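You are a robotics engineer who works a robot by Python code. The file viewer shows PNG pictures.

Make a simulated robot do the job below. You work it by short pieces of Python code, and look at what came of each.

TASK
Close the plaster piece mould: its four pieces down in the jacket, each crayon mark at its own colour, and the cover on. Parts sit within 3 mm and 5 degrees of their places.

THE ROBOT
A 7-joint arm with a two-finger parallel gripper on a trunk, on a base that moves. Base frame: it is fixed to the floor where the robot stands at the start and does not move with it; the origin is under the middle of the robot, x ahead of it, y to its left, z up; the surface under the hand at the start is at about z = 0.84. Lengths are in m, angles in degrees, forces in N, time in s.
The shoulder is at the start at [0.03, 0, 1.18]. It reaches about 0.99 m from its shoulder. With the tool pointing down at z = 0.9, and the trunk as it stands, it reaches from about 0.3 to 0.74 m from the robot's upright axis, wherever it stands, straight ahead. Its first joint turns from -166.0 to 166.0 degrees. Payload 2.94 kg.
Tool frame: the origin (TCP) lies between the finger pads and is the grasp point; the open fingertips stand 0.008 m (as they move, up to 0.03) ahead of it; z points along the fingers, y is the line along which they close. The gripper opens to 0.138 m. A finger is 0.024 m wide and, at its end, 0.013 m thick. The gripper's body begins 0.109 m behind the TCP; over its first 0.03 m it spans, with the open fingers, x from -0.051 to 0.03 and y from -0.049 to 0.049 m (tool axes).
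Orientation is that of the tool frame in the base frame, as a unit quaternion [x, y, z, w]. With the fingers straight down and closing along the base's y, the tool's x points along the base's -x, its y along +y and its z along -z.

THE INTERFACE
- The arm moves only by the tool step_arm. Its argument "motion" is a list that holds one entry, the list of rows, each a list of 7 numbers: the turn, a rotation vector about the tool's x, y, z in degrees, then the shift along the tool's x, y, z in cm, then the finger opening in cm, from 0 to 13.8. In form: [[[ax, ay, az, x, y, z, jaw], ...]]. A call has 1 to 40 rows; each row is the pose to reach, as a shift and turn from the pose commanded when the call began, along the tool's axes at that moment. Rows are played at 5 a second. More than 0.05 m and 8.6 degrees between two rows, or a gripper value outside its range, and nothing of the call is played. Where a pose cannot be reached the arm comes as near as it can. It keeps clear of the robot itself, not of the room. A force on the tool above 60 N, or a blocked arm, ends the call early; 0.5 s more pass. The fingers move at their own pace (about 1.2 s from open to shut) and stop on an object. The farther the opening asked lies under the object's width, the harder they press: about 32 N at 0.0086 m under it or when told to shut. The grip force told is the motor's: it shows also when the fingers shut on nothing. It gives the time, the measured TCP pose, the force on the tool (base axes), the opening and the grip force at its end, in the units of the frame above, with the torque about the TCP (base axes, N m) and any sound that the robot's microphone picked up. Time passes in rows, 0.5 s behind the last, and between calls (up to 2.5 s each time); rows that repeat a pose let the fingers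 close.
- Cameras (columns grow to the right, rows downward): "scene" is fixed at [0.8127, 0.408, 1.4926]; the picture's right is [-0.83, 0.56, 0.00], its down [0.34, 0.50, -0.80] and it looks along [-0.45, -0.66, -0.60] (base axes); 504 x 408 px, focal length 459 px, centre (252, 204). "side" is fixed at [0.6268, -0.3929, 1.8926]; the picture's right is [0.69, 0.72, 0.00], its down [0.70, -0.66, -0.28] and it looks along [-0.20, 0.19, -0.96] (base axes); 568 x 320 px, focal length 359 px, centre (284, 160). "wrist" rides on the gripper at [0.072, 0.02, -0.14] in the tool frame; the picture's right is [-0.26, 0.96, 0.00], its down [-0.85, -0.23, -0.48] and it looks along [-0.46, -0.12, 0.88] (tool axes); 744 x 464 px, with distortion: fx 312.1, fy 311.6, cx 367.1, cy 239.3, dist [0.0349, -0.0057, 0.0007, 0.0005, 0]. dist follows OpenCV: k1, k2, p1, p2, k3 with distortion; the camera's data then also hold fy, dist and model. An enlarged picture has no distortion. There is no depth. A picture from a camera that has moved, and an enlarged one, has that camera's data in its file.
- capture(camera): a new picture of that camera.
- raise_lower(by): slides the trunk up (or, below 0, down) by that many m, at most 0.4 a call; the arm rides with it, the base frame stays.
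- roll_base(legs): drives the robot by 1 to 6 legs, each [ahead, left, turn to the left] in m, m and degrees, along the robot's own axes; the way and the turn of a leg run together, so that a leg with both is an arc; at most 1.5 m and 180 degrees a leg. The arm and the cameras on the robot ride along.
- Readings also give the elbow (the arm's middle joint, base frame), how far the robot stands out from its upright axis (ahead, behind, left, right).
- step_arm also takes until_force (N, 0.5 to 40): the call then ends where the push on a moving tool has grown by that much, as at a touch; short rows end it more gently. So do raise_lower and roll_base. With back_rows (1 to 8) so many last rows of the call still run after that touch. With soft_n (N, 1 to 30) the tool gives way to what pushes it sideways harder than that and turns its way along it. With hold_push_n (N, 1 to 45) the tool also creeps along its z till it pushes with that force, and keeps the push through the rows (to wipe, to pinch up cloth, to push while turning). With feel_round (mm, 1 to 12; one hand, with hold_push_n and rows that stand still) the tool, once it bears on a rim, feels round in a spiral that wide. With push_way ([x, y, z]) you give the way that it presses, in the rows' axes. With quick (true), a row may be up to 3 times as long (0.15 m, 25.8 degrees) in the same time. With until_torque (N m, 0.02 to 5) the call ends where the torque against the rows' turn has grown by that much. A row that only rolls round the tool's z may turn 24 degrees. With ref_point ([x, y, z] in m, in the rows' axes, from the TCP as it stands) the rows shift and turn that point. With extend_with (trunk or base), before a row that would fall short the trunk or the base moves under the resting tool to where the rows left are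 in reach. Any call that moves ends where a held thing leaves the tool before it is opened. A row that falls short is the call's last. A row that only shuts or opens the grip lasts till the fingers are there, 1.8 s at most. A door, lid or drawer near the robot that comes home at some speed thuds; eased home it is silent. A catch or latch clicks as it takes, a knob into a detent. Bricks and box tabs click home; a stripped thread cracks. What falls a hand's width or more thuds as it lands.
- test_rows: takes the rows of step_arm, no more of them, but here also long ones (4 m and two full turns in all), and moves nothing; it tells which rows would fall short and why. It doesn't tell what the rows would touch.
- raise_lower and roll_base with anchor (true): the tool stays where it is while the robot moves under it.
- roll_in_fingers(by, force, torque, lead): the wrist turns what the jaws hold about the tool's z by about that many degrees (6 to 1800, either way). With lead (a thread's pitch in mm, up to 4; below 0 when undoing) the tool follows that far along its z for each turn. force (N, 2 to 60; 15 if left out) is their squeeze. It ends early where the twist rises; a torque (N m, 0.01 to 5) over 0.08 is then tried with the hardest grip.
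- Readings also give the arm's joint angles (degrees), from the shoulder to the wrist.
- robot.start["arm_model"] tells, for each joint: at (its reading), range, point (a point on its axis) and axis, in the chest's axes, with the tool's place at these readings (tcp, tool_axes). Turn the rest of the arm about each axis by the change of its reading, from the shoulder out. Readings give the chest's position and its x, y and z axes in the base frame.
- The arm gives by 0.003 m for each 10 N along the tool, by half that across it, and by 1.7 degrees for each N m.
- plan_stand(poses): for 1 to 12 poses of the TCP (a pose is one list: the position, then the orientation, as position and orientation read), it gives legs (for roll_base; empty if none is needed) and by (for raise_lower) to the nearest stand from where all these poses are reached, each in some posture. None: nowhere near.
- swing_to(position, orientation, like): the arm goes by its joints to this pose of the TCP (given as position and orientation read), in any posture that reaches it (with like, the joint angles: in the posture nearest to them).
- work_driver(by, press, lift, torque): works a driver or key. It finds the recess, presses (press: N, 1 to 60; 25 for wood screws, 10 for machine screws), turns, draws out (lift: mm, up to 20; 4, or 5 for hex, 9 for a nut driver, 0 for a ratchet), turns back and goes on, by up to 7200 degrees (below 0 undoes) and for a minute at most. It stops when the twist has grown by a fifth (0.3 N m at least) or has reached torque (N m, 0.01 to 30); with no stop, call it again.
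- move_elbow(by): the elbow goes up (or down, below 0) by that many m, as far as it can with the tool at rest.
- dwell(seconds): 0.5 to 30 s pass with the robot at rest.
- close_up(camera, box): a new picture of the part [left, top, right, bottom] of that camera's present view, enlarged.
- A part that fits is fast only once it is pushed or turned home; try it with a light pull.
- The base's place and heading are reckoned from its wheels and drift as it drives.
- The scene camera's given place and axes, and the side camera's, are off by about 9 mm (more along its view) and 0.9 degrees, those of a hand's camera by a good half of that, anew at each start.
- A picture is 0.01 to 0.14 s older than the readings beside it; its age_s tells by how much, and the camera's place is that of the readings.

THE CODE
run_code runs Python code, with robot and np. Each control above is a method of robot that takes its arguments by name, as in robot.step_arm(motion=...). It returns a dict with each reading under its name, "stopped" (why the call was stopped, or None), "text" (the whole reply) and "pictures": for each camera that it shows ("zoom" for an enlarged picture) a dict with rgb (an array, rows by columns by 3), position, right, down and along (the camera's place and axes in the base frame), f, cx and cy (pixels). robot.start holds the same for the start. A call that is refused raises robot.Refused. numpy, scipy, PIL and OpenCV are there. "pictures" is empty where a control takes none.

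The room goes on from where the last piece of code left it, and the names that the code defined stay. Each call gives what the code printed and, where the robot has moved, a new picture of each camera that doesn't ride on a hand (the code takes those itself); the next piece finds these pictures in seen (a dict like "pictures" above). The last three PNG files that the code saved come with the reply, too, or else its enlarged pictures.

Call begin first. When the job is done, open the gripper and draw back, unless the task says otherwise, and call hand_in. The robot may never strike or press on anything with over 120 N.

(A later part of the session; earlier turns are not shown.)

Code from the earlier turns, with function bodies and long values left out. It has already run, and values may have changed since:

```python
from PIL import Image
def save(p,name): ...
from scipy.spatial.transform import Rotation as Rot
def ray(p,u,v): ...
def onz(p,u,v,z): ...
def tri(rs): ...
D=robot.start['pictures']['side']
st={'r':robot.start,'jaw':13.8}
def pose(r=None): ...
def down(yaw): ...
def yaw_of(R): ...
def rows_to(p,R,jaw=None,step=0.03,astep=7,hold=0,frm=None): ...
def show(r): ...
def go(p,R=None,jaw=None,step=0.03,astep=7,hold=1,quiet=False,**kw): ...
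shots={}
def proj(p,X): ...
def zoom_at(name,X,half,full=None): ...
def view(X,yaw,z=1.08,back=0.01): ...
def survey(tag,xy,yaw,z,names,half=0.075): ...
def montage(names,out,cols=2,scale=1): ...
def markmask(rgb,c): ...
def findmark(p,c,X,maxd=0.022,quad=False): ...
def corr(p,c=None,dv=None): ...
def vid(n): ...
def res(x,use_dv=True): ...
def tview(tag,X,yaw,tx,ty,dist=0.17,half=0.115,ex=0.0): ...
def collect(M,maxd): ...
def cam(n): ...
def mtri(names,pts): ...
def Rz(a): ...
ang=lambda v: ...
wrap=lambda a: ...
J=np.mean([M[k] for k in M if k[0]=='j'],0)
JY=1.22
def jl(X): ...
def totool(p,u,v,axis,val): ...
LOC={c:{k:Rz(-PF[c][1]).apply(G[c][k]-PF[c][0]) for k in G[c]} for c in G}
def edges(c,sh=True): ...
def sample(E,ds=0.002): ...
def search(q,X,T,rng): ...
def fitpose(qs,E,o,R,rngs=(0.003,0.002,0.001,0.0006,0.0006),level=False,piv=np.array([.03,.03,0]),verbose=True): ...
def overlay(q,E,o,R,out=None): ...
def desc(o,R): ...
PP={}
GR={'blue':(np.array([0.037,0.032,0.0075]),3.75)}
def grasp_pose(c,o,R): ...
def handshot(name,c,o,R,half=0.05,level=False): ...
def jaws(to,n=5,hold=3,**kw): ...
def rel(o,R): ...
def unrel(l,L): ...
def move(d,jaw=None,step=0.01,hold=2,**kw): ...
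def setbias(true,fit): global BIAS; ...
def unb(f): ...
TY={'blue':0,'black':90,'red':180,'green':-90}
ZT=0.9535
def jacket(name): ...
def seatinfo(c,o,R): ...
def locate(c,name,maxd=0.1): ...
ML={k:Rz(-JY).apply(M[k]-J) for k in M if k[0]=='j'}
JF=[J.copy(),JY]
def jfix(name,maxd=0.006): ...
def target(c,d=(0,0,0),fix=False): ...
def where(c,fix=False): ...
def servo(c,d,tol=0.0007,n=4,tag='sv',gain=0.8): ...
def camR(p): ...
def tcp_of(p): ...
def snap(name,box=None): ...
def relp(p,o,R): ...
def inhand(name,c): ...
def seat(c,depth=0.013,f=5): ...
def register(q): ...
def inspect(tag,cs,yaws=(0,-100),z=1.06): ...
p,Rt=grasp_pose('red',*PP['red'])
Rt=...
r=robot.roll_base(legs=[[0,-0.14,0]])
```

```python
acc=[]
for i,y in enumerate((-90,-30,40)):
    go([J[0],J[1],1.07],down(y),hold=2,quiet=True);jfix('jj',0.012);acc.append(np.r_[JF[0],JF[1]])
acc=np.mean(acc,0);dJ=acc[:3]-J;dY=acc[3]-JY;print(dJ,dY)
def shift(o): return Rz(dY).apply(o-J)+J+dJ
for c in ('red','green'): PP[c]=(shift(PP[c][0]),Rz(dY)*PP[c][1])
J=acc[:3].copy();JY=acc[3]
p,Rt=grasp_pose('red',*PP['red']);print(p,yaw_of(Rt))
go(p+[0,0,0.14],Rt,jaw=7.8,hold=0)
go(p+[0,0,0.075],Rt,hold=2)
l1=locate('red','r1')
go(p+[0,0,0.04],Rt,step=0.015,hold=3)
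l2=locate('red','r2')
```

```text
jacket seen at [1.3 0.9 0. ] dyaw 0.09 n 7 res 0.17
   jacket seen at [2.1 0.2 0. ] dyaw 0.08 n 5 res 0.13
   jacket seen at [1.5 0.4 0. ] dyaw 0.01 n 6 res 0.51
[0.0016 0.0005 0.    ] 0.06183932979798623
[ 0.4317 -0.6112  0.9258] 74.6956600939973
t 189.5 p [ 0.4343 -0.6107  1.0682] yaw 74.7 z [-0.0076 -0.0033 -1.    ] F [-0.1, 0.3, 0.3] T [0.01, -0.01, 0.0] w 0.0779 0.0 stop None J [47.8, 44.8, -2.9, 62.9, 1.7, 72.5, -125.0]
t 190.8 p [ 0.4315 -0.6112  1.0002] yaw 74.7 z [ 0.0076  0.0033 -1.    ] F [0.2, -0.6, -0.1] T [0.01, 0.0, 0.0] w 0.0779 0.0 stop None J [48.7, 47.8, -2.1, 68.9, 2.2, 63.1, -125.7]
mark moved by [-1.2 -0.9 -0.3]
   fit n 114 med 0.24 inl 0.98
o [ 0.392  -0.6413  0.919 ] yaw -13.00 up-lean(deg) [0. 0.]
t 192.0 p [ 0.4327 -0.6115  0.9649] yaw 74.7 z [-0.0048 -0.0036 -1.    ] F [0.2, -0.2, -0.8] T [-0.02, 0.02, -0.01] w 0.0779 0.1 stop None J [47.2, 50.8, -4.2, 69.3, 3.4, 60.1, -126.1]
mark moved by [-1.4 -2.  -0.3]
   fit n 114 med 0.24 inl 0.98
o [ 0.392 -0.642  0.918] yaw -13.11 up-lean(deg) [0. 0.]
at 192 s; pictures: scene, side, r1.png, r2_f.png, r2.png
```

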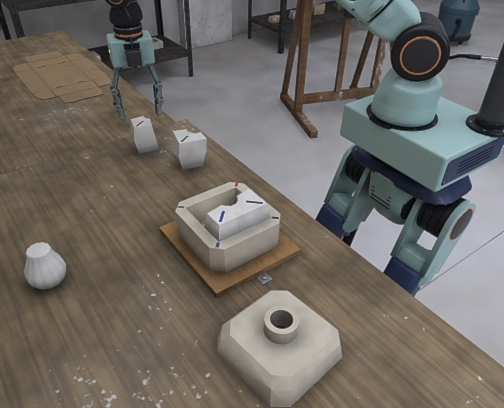

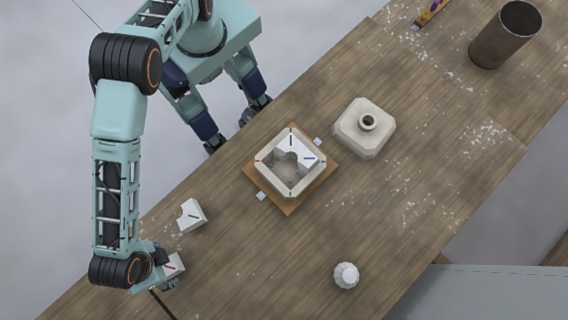

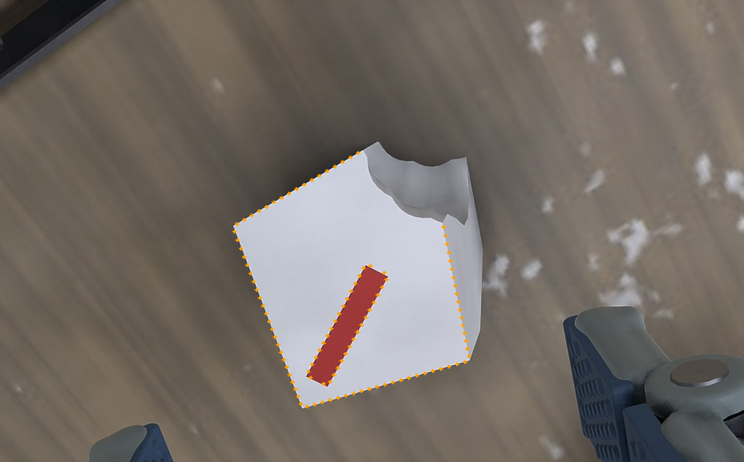

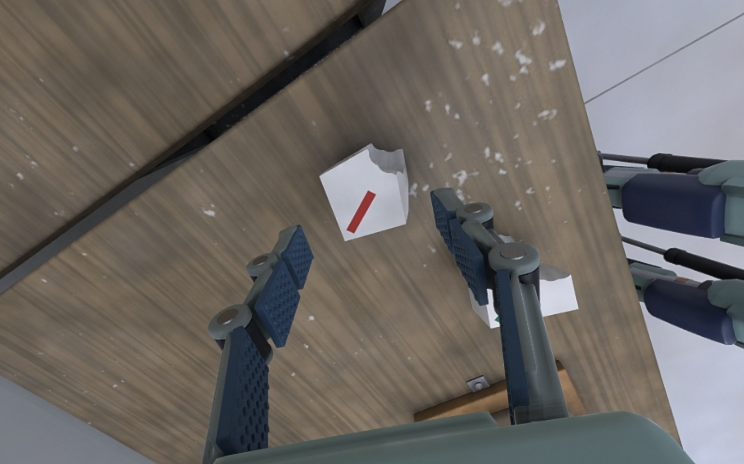

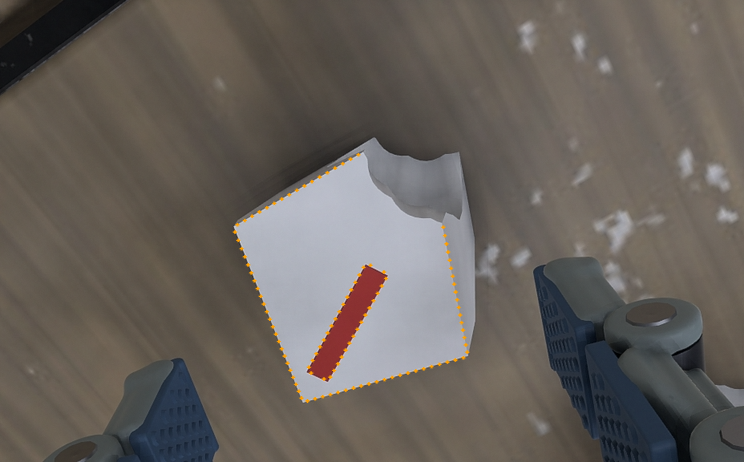

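```python
PP['red']=(np.r_[l2[0][:2],0.918],l2[1])
p,Rt=grasp_pose('red',*PP['red'])
go(p,Rt,step=0.01,hold=2,until_force=5)
pre=handshot('r3','red',*PP['red'])
lv=fitpose([corr(shots['r3'])],edges('red'),*PP['red'],level=True);print(desc(*lv))
if np.linalg.norm(lv[0]-PP['red'][0])<0.004:
    Hpre=rel(*pre)
    jaws(4.3,n=7)
    snap('_');g1=handshot('r4','red',*unrel(*Hpre));H=rel(*g1)
    r=move([0,0,0.02],step=0.005,hold=3);print(r['mean force'])
    g2=inhand('r5','red');print(desc(*g2))
```

```text
t 194.1 p [ 0.433  -0.612   0.9277] yaw 74.7 z [-0.006  -0.0021 -1.    ] F [0.4, 0.4, 0.3] T [-0.01, -0.01, -0.01] w 0.0779 0.1 stop None J [47.5, 54.0, -3.8, 69.9, 3.4, 56.3, -126.2]
   fit n 114 med 0.09 inl 0.98
r3 o [ 0.3932 -0.6407  0.9163] yaw -13.23 up-lean(deg) [-0.95 -0.46]
   fit n 114 med 0.23 inl 0.98
o [ 0.3932 -0.6409  0.9175] yaw -13.09 up-lean(deg) [-0.  0.]
t 196.9 p [ 0.4329 -0.6121  0.9277] yaw 74.6 z [ 0.0008  0.0056 -1.    ] F [-0.4, -0.4, -0.4] T [0.03, 0.03, 0.02] w 0.0516 29.3 stop None J [47.9, 54.1, -3.5, 69.6, 3.6, 56.6, -126.6]
   fit n 114 med 0.08 inl 0.98
r4 o [ 0.3917 -0.641   0.9164] yaw -13.33 up-lean(deg) [-0.89 -0.42]
t 198.6 p [ 0.4323 -0.6131  0.947 ] yaw 74.6 z [ 0.0008  0.0056 -1.    ] F [-0.8, 0.2, -1.6] T [0.02, 0.03, 0.0] w 0.0516 29.3 stop None J [47.9, 52.5, -3.4, 69.3, 3.5, 58.6, -126.5]
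[-0.12, 0.0, -1.68]
   fit n 114 med 0.12 inl 0.98
   slip [ 0.   0.  -0.1] [-0.12  0.   -0.  ]
o [ 0.3937 -0.6411  0.9374] yaw -13.30 up-lean(deg) [-1.04 -0.38]
at 199 s; pictures: scene, side, r4.png, r5_f.png, r5.png
```

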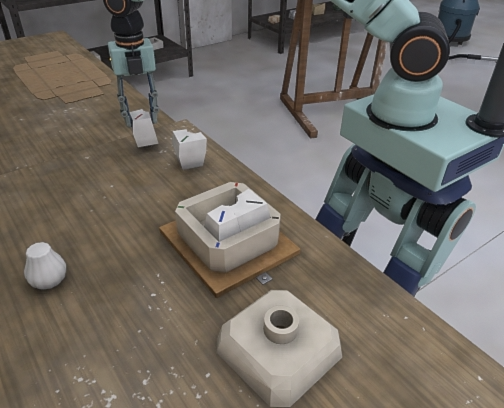

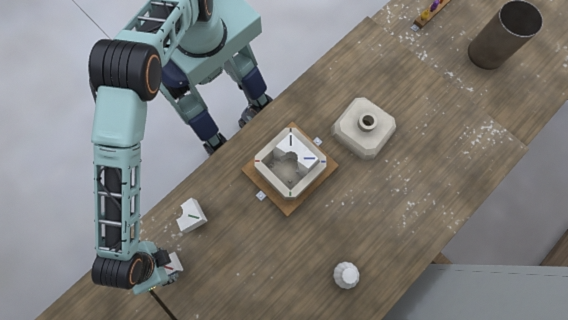

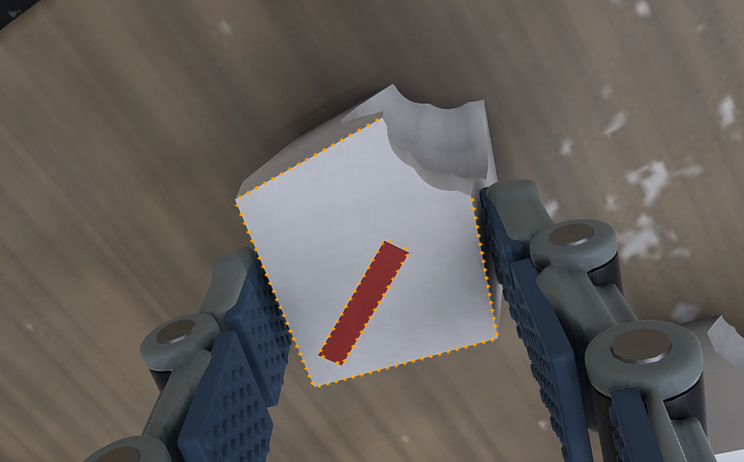

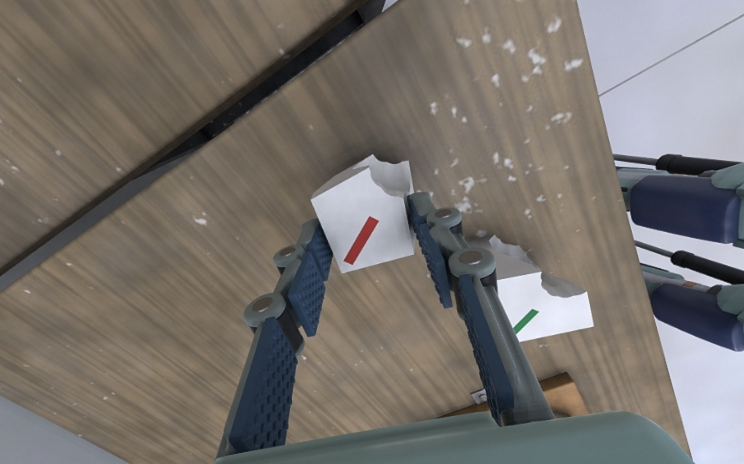

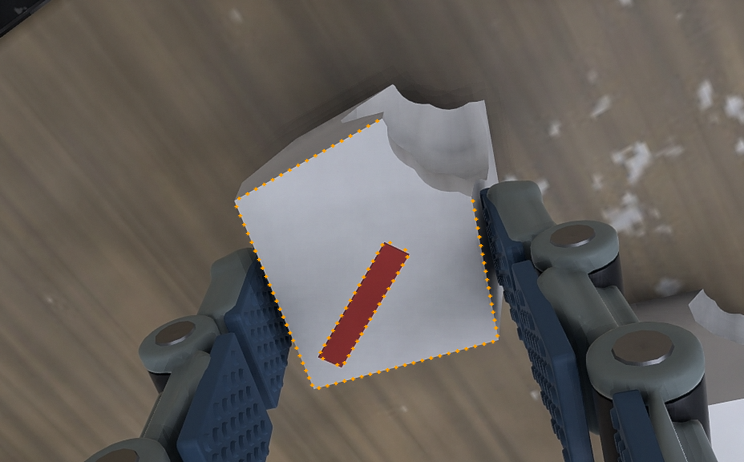

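```python
setbias(lv,pre);H=rel(*g2);HT_=rel(*unb(g2));print(BIAS[0],desc(*unb(g2)))
move([0,0,0.13],step=0.02,hold=0)
p,T=target('red',(-0.002,0,0.115));print(p,yaw_of(T))
go(p,T,step=0.02,astep=6,hold=1)
go(*target('red',(-0.001,0,0.085)),step=0.015,hold=2)
jfix('r6j');where('red',True)
r=go(*target('red',(-0.001,0,0.045),True),step=0.008,hold=2,until_force=4)
jfix('r6j');where('red',True)
if not r['stopped']:
    servo('red',(0,0,0.022),n=2,gain=1)
    inhand('r7','red')
```

```text
[ 0.     -0.0001  0.0012] o [ 0.3936 -0.6412  0.9386] yaw -13.31 up-lean(deg) [-0.08  0.08]
t 200.5 p [ 0.4322 -0.6124  1.0777] yaw 74.6 z [ 0.0008  0.0056 -1.    ] F [-0.4, -0.3, -3.3] T [0.0, -0.03, 0.0] w 0.0516 29.8 stop None J [48.3, 44.2, -3.1, 62.3, 2.5, 73.8, -125.8]
[ 0.4166 -0.2222  1.0772] -90.68651408463917
t 206.5 p [ 0.4163 -0.2206  1.0748] yaw -90.2 z [ 0.0028 -0.0057 -1.    ] F [0.5, -0.7, -1.8] T [0.01, 0.0, -0.02] w 0.0516 29.2 stop None J [-13.6, 10.6, -27.9, 118.0, 5.8, 52.4, 72.8]
t 207.4 p [ 0.414  -0.2237  1.0464] yaw -90.8 z [ 0.0013 -0.0127 -0.9999] F [0.4, -0.3, -1.3] T [0.02, 0.01, -0.01] w 0.0516 29.3 stop None J [-12.8, 13.5, -27.5, 119.9, 7.3, 48.1, 71.9]
   jacket seen at [-0.3  0.7  0. ] dyaw 0.01 n 4 res 0.16
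    top [ 0.5  1.2 85.2]    bottom [ 0.9  1.6 85.2]  rot [ 0.3  -0.23 -0.11]
t 209.6 p [ 0.4151 -0.2221  1.0072] yaw -90.8 z [ 0.0042 -0.0071 -1.    ] F [0.3, 0.7, -2.0] T [-0.05, 0.01, 0.01] w 0.0516 29.9 stop None J [-10.8, 18.0, -25.9, 122.0, 11.3, 42.0, 68.5]
   jacket seen at [-0.3  2.2  0. ] dyaw 0.06 n 4 res 0.19
    top [-1.1  0.  45. ]    bottom [-1.1 -0.1 45. ]  rot [-0.08  0.06 -0.12]
   jacket seen at [-1.3  0.7  0. ] dyaw 0.01 n 4 res 0.07
    top [-0.8  0.  22.2]    bottom [-0.8 -0.3 22.2]  rot [-0.19  0.04 -0.13]
   F [-0.21, -0.3, -1.86]
   jacket seen at [-0.2  0.4  0. ] dyaw 0.01 n 4 res 0.22
    top [-0.2 -0.1 22.8]    bottom [-0.2 -0.2 22.8]  rot [-0.08  0.01 -0.12]
   F [-0.24, -0.08, -2.01]
   fit n 114 med 0.10 inl 0.98
   slip [-0.1  0.   0.1] [-0.3   0.06  0.02]
at 213 s; pictures: scene, side, sv.png, r7_f.png, r7.png
```

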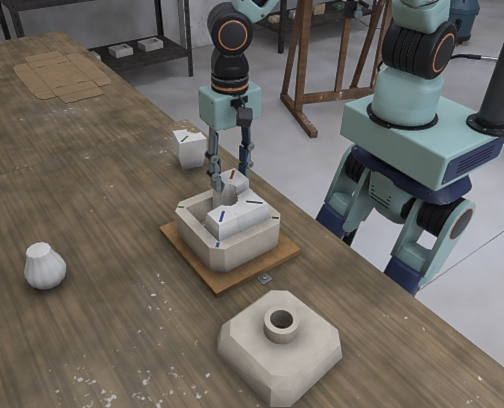

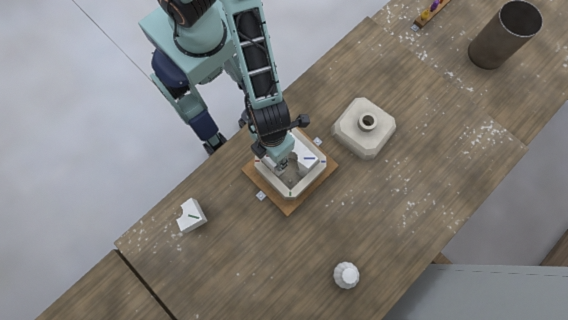

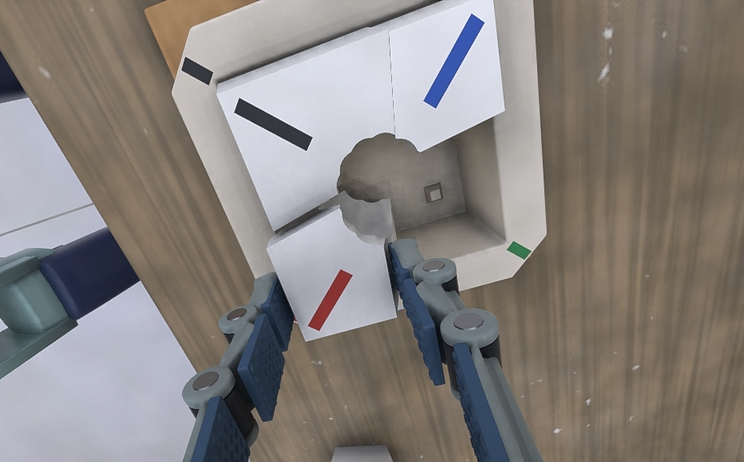

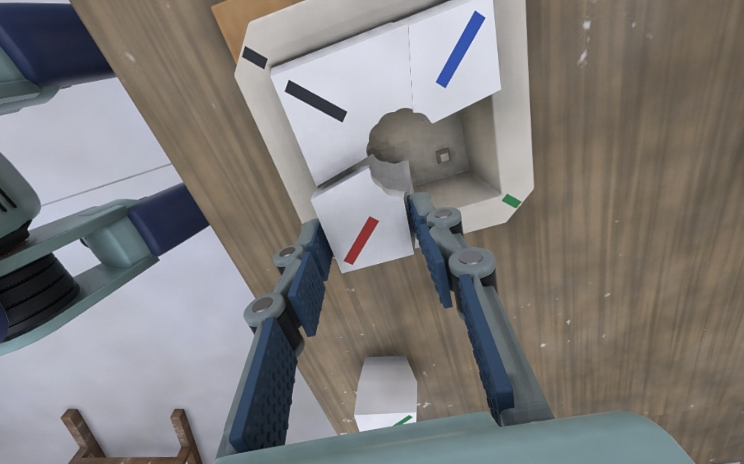

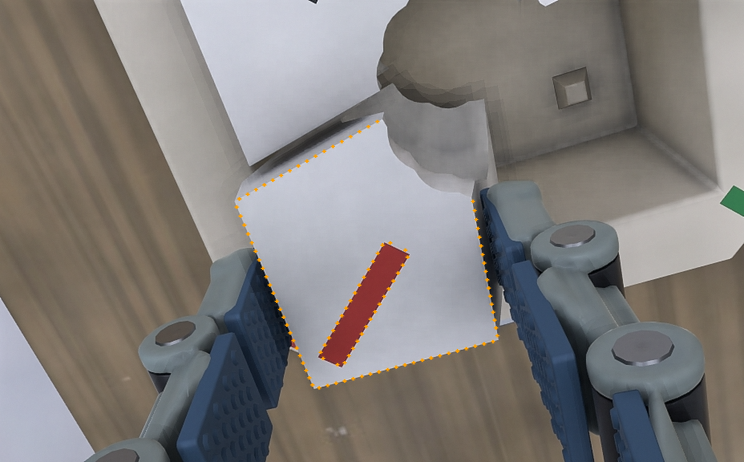

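```python
servo('red',(0.0003,0.0003,0.009),n=2,gain=1)
seat('red');inhand('r8','red');
```

```text
jacket seen at [-0.4  0.5  0. ] dyaw 0.03 n 4 res 0.31
    top [0.8 0.4 9. ]    bottom [0.6 0.3 9. ]  rot [-0.01  0.1  -0.1 ]
   F [-0.51, -0.14, -2.14]
t 217.2 p [ 0.4139 -0.2223  0.9623] yaw -90.8 z [ 0.0042 -0.0071 -1.    ] F [0.0, -0.1, -1.7] T [-0.06, 0.0, 0.0] w 0.0516 29.7 stop stopped in row 13: the force on the tool changed by as much as was asked; the commanded pose now lies on the row's line, as far along as the tool got J [-8.3, 23.4, -23.4, 124.0, 15.5, 35.0, 64.8]
F [0.17, 0.02, -1.42]
   jacket seen at [-0.1  0.3  0. ] dyaw -0.02 n 4 res 0.65
    top [ 1.  -0.3  1.6]    bottom [ 0.9 -0.4  1.6]  rot [-0.05  0.09 -0.16]
   fit n 114 med 0.05 inl 0.97
   slip [-0.1 -0.   0.1] [-0.17 -0.13 -0.05]
at 218 s; pictures: scene, side, sv.png, r8_f.png, r8.png
```

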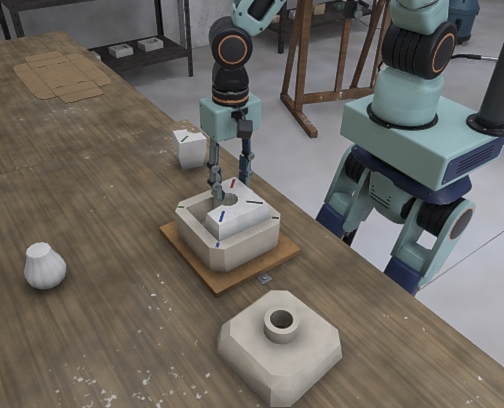

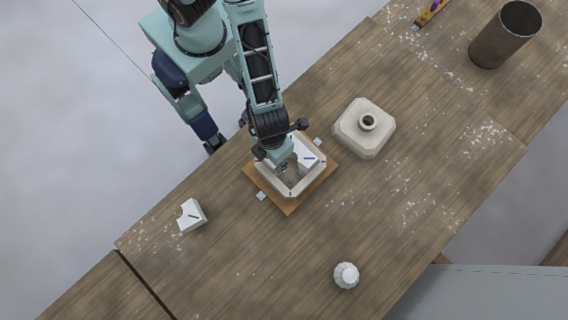

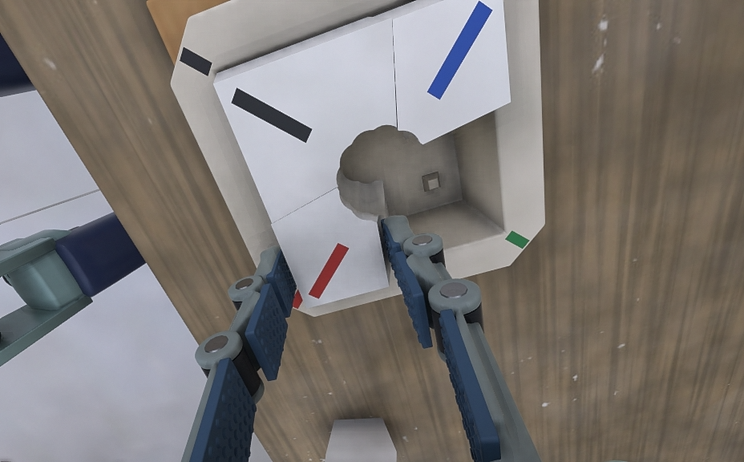

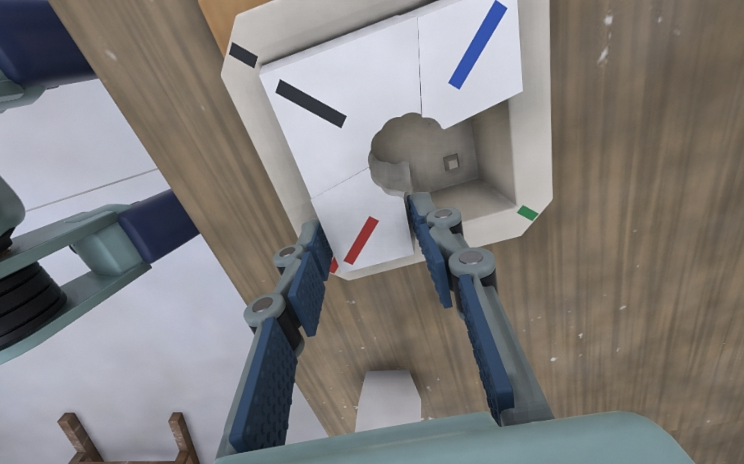

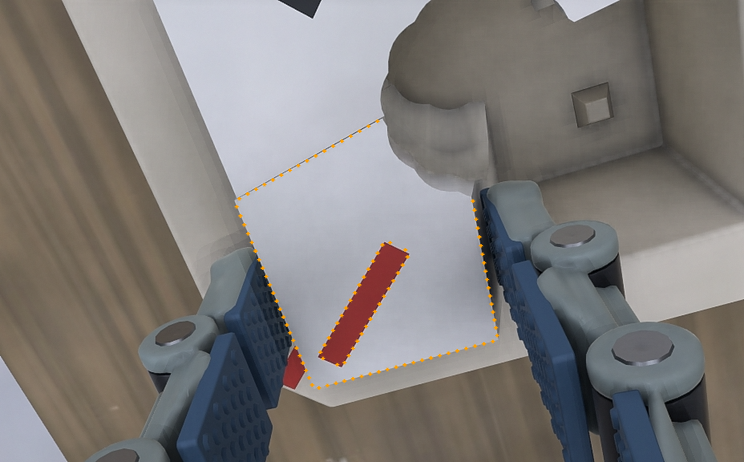

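```python
jaws(6.5,n=6,hold=2)
move([0,0,0.045],step=0.008,hold=0)
go(pose()[0]+[0,0,0.04],hold=0,quiet=True)
S3=inspect('i3',['blue','black','red'],yaws=(-120,10))
# cavity profile from the blue piece's parting face
q=corr(shots['b0_z']);o,R=np.array([0.7106,0.0454,0.9187]),Rz(-150.04);L=LOC['blue']
a,b,c_=[o+R.apply(L[k]) for k in ('tB','cB','bcB')];n=np.cross(b-a,c_-a)
for uv in [(267,181),(271,168),(277,157),(297,143),(315,130),(333,116),(338,99),(325,82),(293,70)]:
    oo,d=ray(q,*uv);X=oo+d*((a-oo)@n)/(d@n);l=R.inv().apply(X-o)*1000;print(uv,'r %.1f z %.1f'%(np.hypot(*l[:2]),l[2]))
p=shots['fing50']
for uv in [(445,131),(452,140),(455,128),(512,124),(528,168),(482,212),(497,208),(503,190),(600,190),(550,180),(563,320),(693,320),(626,305),(211,193),(150,215),(72,310),(160,290),(166,270),(110,290)]:
    print(uv,totool(p,*uv,0,0.012).round(1))
```

```text
t 220.2 p [ 0.4141 -0.2224  0.9621] yaw -90.8 z [ 0.0042 -0.0071 -1.    ] F [-0.9, 0.2, -0.7] T [0.0, -0.03, 0.0] w 0.0648 0.0 stop None J [-8.3, 23.5, -23.4, 123.9, 15.5, 35.0, 64.8]
t 221.8 p [ 0.4133 -0.2215  1.0081] yaw -90.8 z [ 0.0042 -0.0071 -1.    ] F [-0.2, -0.1, 0.1] T [-0.01, 0.01, -0.03] w 0.0648 0.1 stop None J [-10.9, 17.8, -26.0, 122.3, 11.1, 41.9, 68.5]
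   marks 2 [ 1.1 -0.7 -0.1]
   marks 4 [-0.5 -0.8 -0. ]
   fit n 218 med 0.24 inl 1.00
blue off mm [ 0.9  0.5 -1. ] rot [0.32 0.19 0.78]
   fit n 266 med 0.24 inl 0.92
black off mm [ 0.6  0.7 -1. ] rot [-0.26  0.54  0.28]
   fit n 226 med 0.24 inl 1.00
red off mm [ 1.1  0.8 -1.1] rot [ 0.96 -0.28  0.13]
(267, 181) r 18.8 z -0.1
(271, 168) r 18.9 z -7.3
(277, 157) r 19.8 z -13.7
(297, 143) r 24.0 z -22.1
(315, 130) r 28.1 z -30.3
(333, 116) r 32.5 z -39.7
(338, 99) r 33.9 z -52.1
(325, 82) r 30.6 z -65.8
(293, 70) r 22.1 z -76.4
(445, 131) [12.  24.9 29.1]
(452, 140) [12.  25.6 23.5]
(455, 128) [12.  27.  29.4]
(512, 124) [12.  37.7 23.9]
(528, 168) [12.  36.5  2.1]
(482, 212) [ 12.   26.3 -10.3]
(497, 208) [ 12.   28.9 -10.2]
(503, 190) [12.  30.9 -4.1]
(600, 190) [ 12.   45.2 -12.6]
(550, 180) [12.  38.9 -4.7]
(563, 320) [ 12.   31.4 -45.8]
(693, 320) [ 12.   45.9 -51.8]
(626, 305) [ 12.   39.6 -45.6]
(211, 193) [ 12.  -25.3  27.6]
(150, 215) [ 12.  -38.2  24. ]
(72, 310) [ 12.  -46.4 -10. ]
(160, 290) [ 12.  -30.  -10.4]
(166, 270) [ 12.  -30.1  -3.3]
(110, 290) [ 12.  -40.3  -5.8]
at 229 s; pictures: scene, side, i31_f.png, i31.png, i3.png
```

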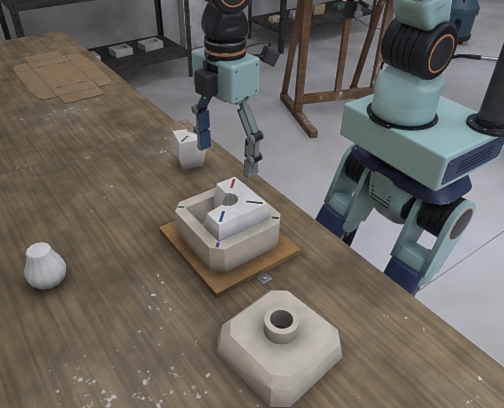

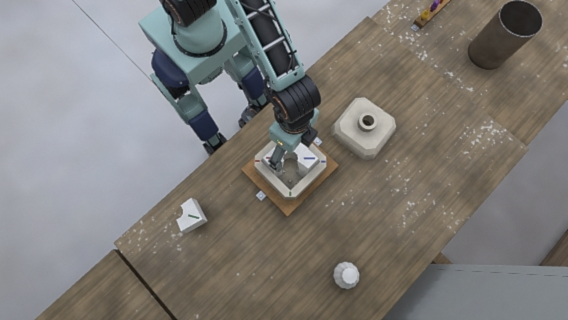

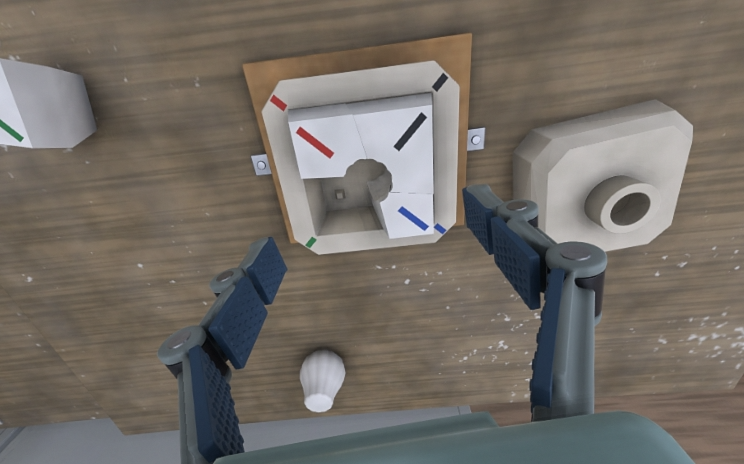

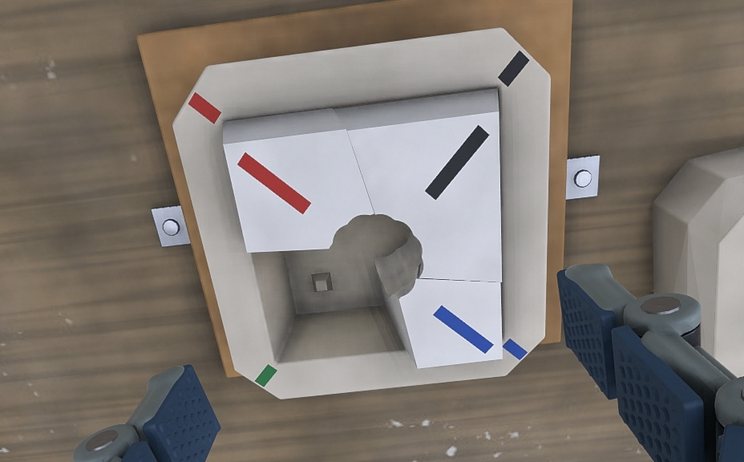

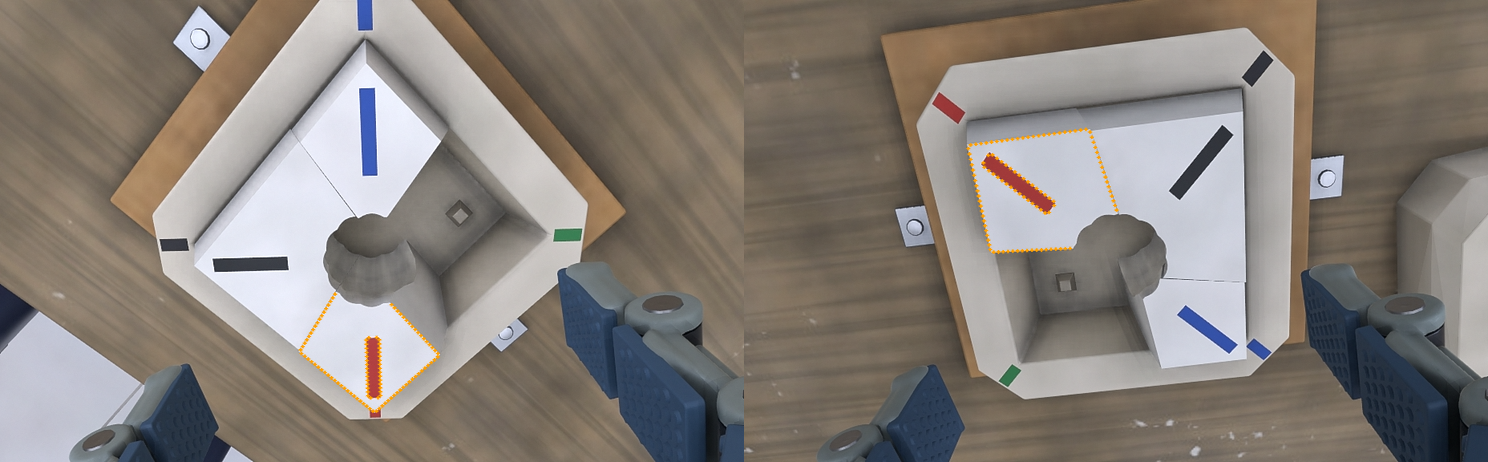

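```python
ZT=0.9527
def green_grasp(o,R):
    return o+R.apply([0.043/2**.5,0.043/2**.5,0.0048]),R*down(-45)*Rot.from_euler('x',-13,degrees=True)
p,Rt=green_grasp(*PP['green']);zt=Rt.apply([0,0,1]);print(p,zt)
go(p-zt*0.14,Rt,jaw=7.8,hold=0)
go(p-zt*0.085,Rt,hold=2)
l1=locate('green','g1')
go(p-zt*0.045,Rt,step=0.015,hold=3)
l2=locate('green','g2')
```

```text
[ 0.3712 -0.4884  0.923 ] [ 0.1906  0.1194 -0.9744]
t 231.7 p [ 0.3463 -0.5066  1.0589] yaw -57.9 z [ 0.1902  0.1219 -0.9742] F [-0.4, 0.3, 0.1] T [-0.01, 0.0, 0.01] w 0.0782 0.2 stop None J [35.4, 25.5, -27.0, 102.2, 28.7, 58.8, -18.2]
t 232.7 p [ 0.354  -0.4969  1.0055] yaw -57.8 z [ 0.1898  0.1177 -0.9747] F [0.3, 0.1, 0.8] T [-0.04, 0.0, -0.01] w 0.0782 0.1 stop None J [34.5, 30.1, -26.4, 105.7, 33.5, 51.9, -22.1]
mark moved by [-0.6  1.1 -0.2]
   fit n 134 med 0.12 inl 1.00
o [ 0.3339 -0.5102  0.9185] yaw -12.85 up-lean(deg) [0. 0.]
t 233.9 p [ 0.3649 -0.4955  0.9669] yaw -58.3 z [ 0.1912  0.1186 -0.9744] F [-0.5, -0.1, -0.4] T [0.01, -0.04, 0.02] w 0.0782 0.0 stop None J [35.2, 34.2, -24.0, 106.3, 36.7, 47.4, -23.7]
mark moved by [-1.4  0.9 -0.2]
   fit n 133 med 0.07 inl 0.99
o [ 0.333  -0.5101  0.9191] yaw -12.91 up-lean(deg) [0. 0.]
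at 234 s; pictures: scene, side, g1.png, g2_f.png, g2.png
```

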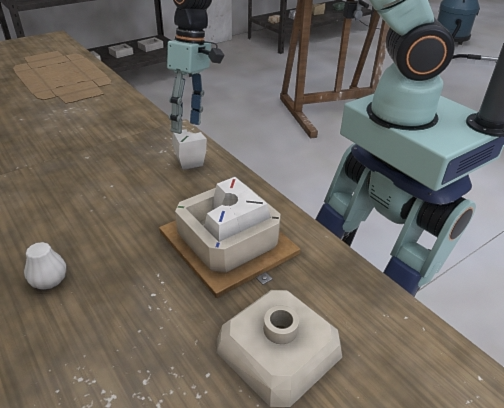

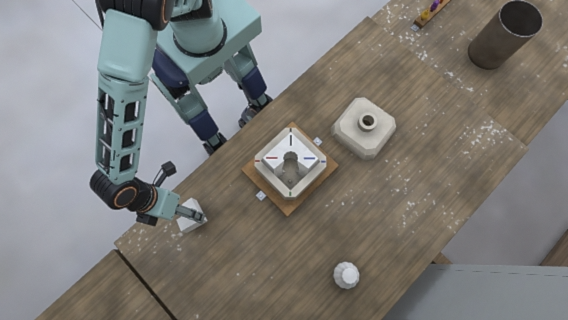

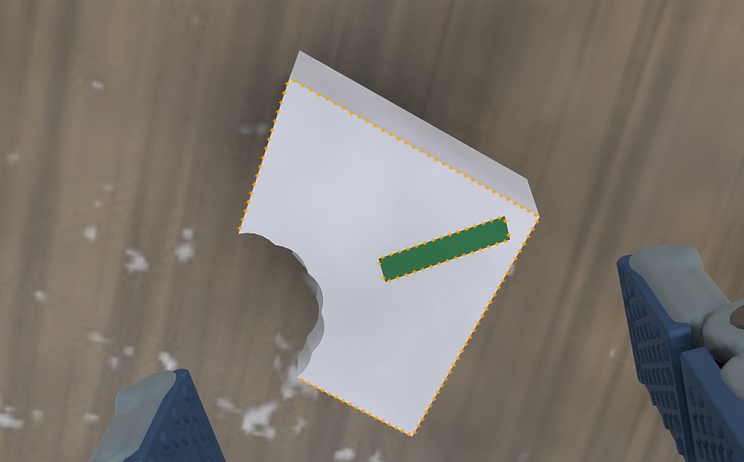

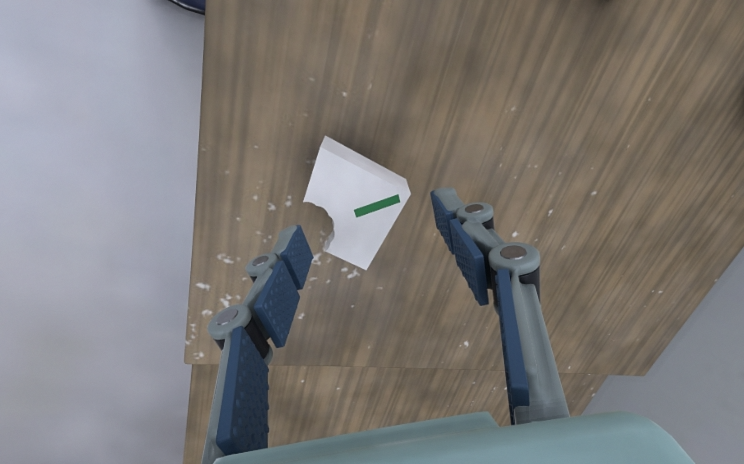

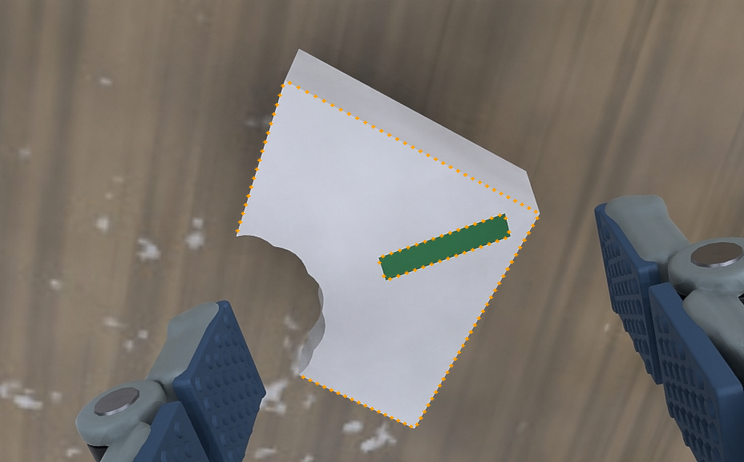

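```python
PP['green']=(np.r_[l2[0][:2],0.918],l2[1])
p,Rt=green_grasp(*PP['green'])
go(p,Rt,step=0.008,hold=2,until_force=4)
pre=handshot('g3','green',*PP['green'])
lv=fitpose([corr(shots['g3'])],edges('green'),*PP['green'],level=True);print(desc(*lv))
p2,R2=green_grasp(*lv);P,T=pose();print(T.inv().apply(p2-P)*1000,(T.inv()*R2).as_rotvec(degrees=True))
```

```text
t 236.3 p [ 0.3715 -0.488   0.923 ] yaw -57.8 z [ 0.189   0.1204 -0.9746] F [-0.6, 0.4, -0.1] T [0.03, 0.0, 0.02] w 0.0782 0.0 stop None J [36.6, 39.0, -20.8, 106.8, 40.1, 42.4, -26.8]
   fit n 134 med 0.12 inl 1.00
g3 o [ 0.3333 -0.5103  0.92  ] yaw -12.85 up-lean(deg) [0.38 0.02]
   fit n 134 med 0.13 inl 1.00
o [ 0.3333 -0.5104  0.9196] yaw -12.84 up-lean(deg) [0. 0.]
[ 0.4053  0.7766 -0.5616] [-0.1076  0.0436  0.107 ]
at 236 s; pictures: scene, side, g3_f.png, g3.png
```

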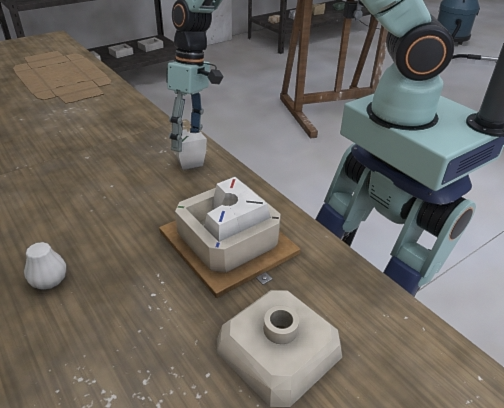

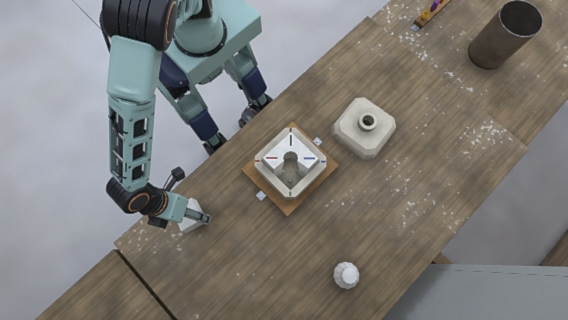

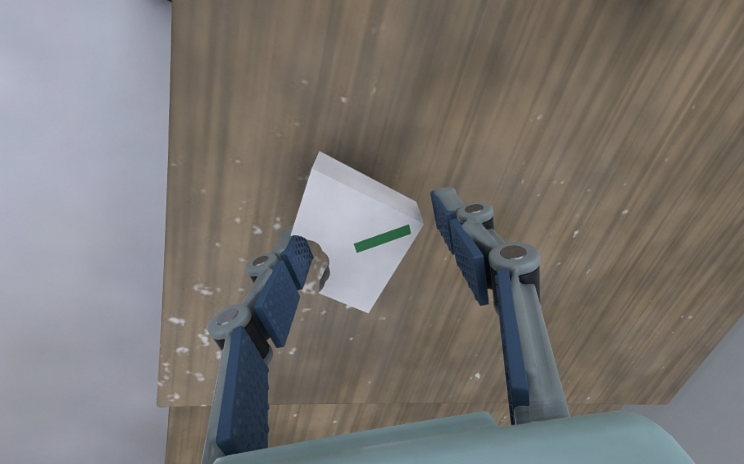

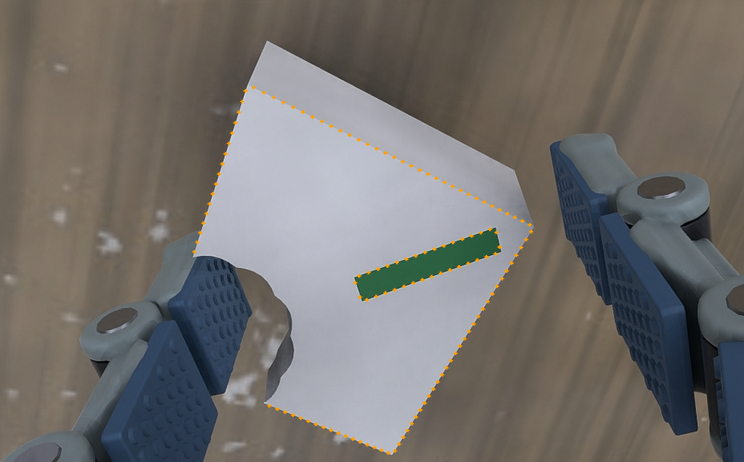

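```python
Hpre=rel(*pre)
jaws(5.3,n=9)
snap('_');g1=handshot('g4','green',*unrel(*Hpre));H=rel(*g1)
r=move([0,0,0.012],step=0.003,hold=4);print(r['mean force'])
g2=inhand('g5','green');print(desc(*g2))
```

```text
t 239.1 p [ 0.3707 -0.4891  0.9225] yaw -57.6 z [ 0.1978  0.1248 -0.9723] F [-0.3, 0.3, 0.4] T [0.09, -0.09, 0.01] w 0.0599 23.6 stop None J [37.2, 39.0, -20.4, 106.7, 40.5, 42.7, -27.4]
   fit n 130 med 0.09 inl 1.00
g4 o [ 0.3333 -0.511   0.9196] yaw -12.92 up-lean(deg) [1.29 0.42]
t 241.0 p [ 0.3713 -0.4881  0.9336] yaw -57.7 z [ 0.1925  0.1231 -0.9735] F [0.2, -0.3, -1.8] T [-0.04, 0.0, -0.02] w 0.0599 23.3 stop None J [36.4, 37.6, -21.3, 106.7, 39.4, 43.7, -26.1]
[-0.2, -0.15, -2.39]
   fit n 130 med 0.08 inl 1.00
   slip [-0. -0.  0.] [-0.06 -0.08 -0.  ]
o [ 0.3338 -0.5109  0.9322] yaw -12.93 up-lean(deg) [1.45 0.81]
at 241 s; pictures: scene, side, g4.png, g5_f.png, g5.png
```

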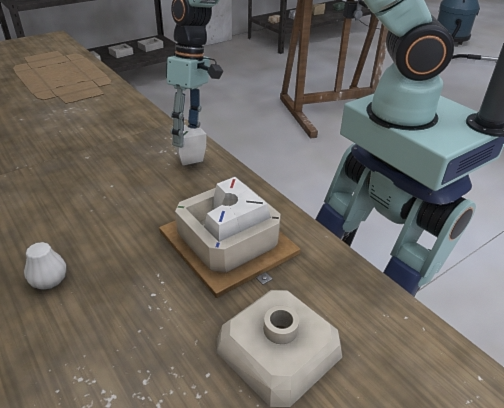

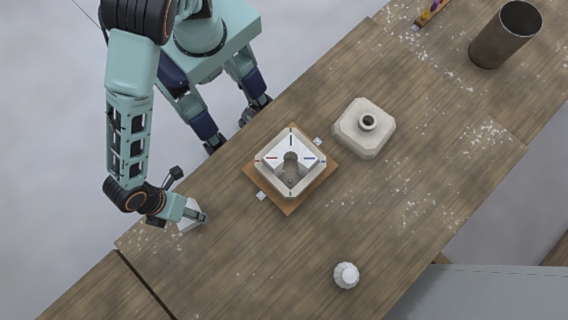

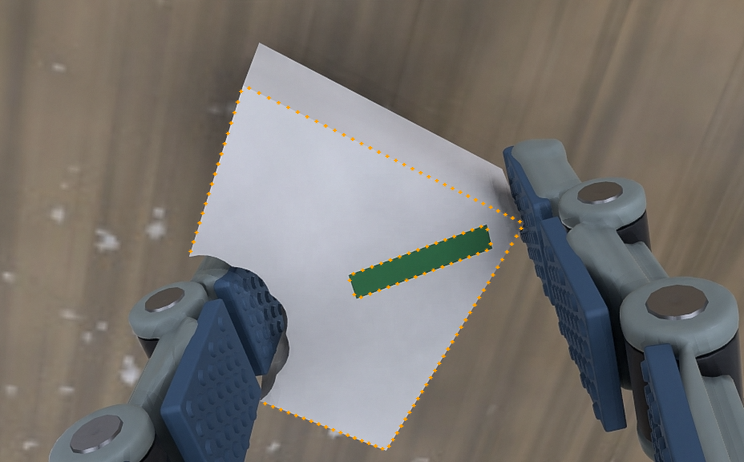

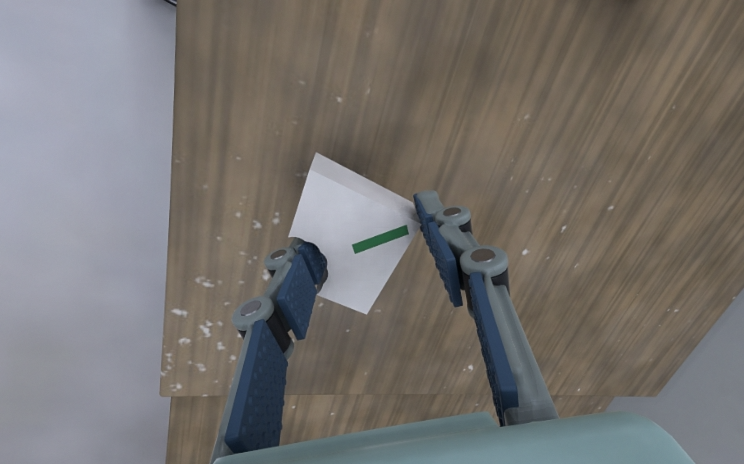

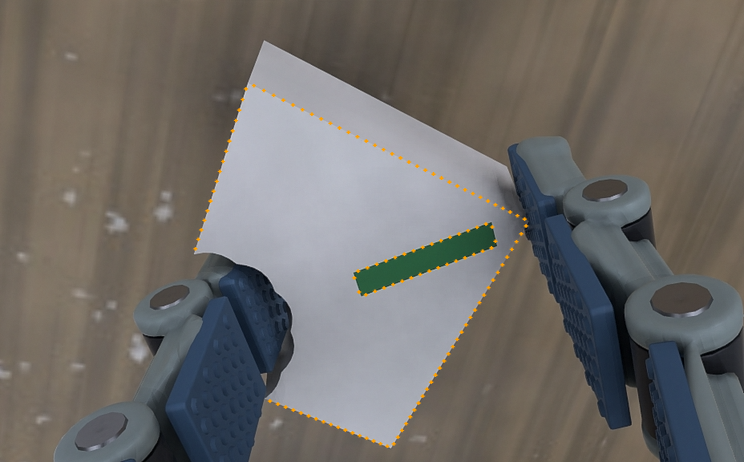

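```python
setbias(lv,pre);H=rel(*g2);HT_=rel(*unb(g2));print(BIAS[0],desc(*unb(g2)))
move([0,0,0.135],step=0.015,hold=0)
p,T=target('green',(0,0,0.115));print(p,yaw_of(T))
print(robot.test_rows(motion=[rows_to(p,T)[-1:]+rows_to(*target('green'))[-1:]])['text'])
go(p,T,step=0.015,astep=4,hold=1)
go(*target('green',(0,0,0.088)),step=0.012,hold=2)
jfix('g6j');where('green',True);inhand('g6','green')
```

```text
[ 0.     -0.     -0.0004] o [ 0.3338 -0.5109  0.9318] yaw -12.92 up-lean(deg) [1.07 0.79]
t 243.2 p [ 0.3726 -0.4891  1.069 ] yaw -57.7 z [ 0.1933  0.1204 -0.9737] F [-0.1, -0.2, -2.3] T [-0.02, -0.02, 0.01] w 0.0599 23.8 stop None J [31.5, 24.7, -27.2, 101.7, 28.5, 59.1, -14.3]
[ 0.4757 -0.2153  1.0716] -133.51051666028414
every row is in reach
t 247.7 p [ 0.4751 -0.2149  1.0714] yaw -133.5 z [ 0.1768 -0.1702 -0.9694] F [-0.9, -0.8, -2.8] T [-0.02, -0.02, 0.0] w 0.0599 23.4 stop None J [-32.0, 14.3, -40.8, 118.0, 1.2, 39.6, 125.8]
t 248.8 p [ 0.4756 -0.2151  1.0457] yaw -133.6 z [ 0.1843 -0.1778 -0.9667] F [-0.7, -0.6, -2.7] T [0.0, 0.01, -0.01] w 0.0599 22.8 stop None J [-30.8, 17.1, -39.6, 120.0, 3.3, 34.9, 124.6]
   jacket seen at [-0.5  0.6  0. ] dyaw 0.10 n 6 res 0.17
    top [-0.4 -0.7 88.7]    bottom [-0.1 -0.5 88.8]  rot [ 0.17 -0.19  0.02]
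   fit n 134 med 0.06 inl 1.00
   slip [ 0.  0. -0.] [-0.11  0.03  0.02]
at 249 s; pictures: scene, side, g6j.png, g6_f.png, g6.png
```

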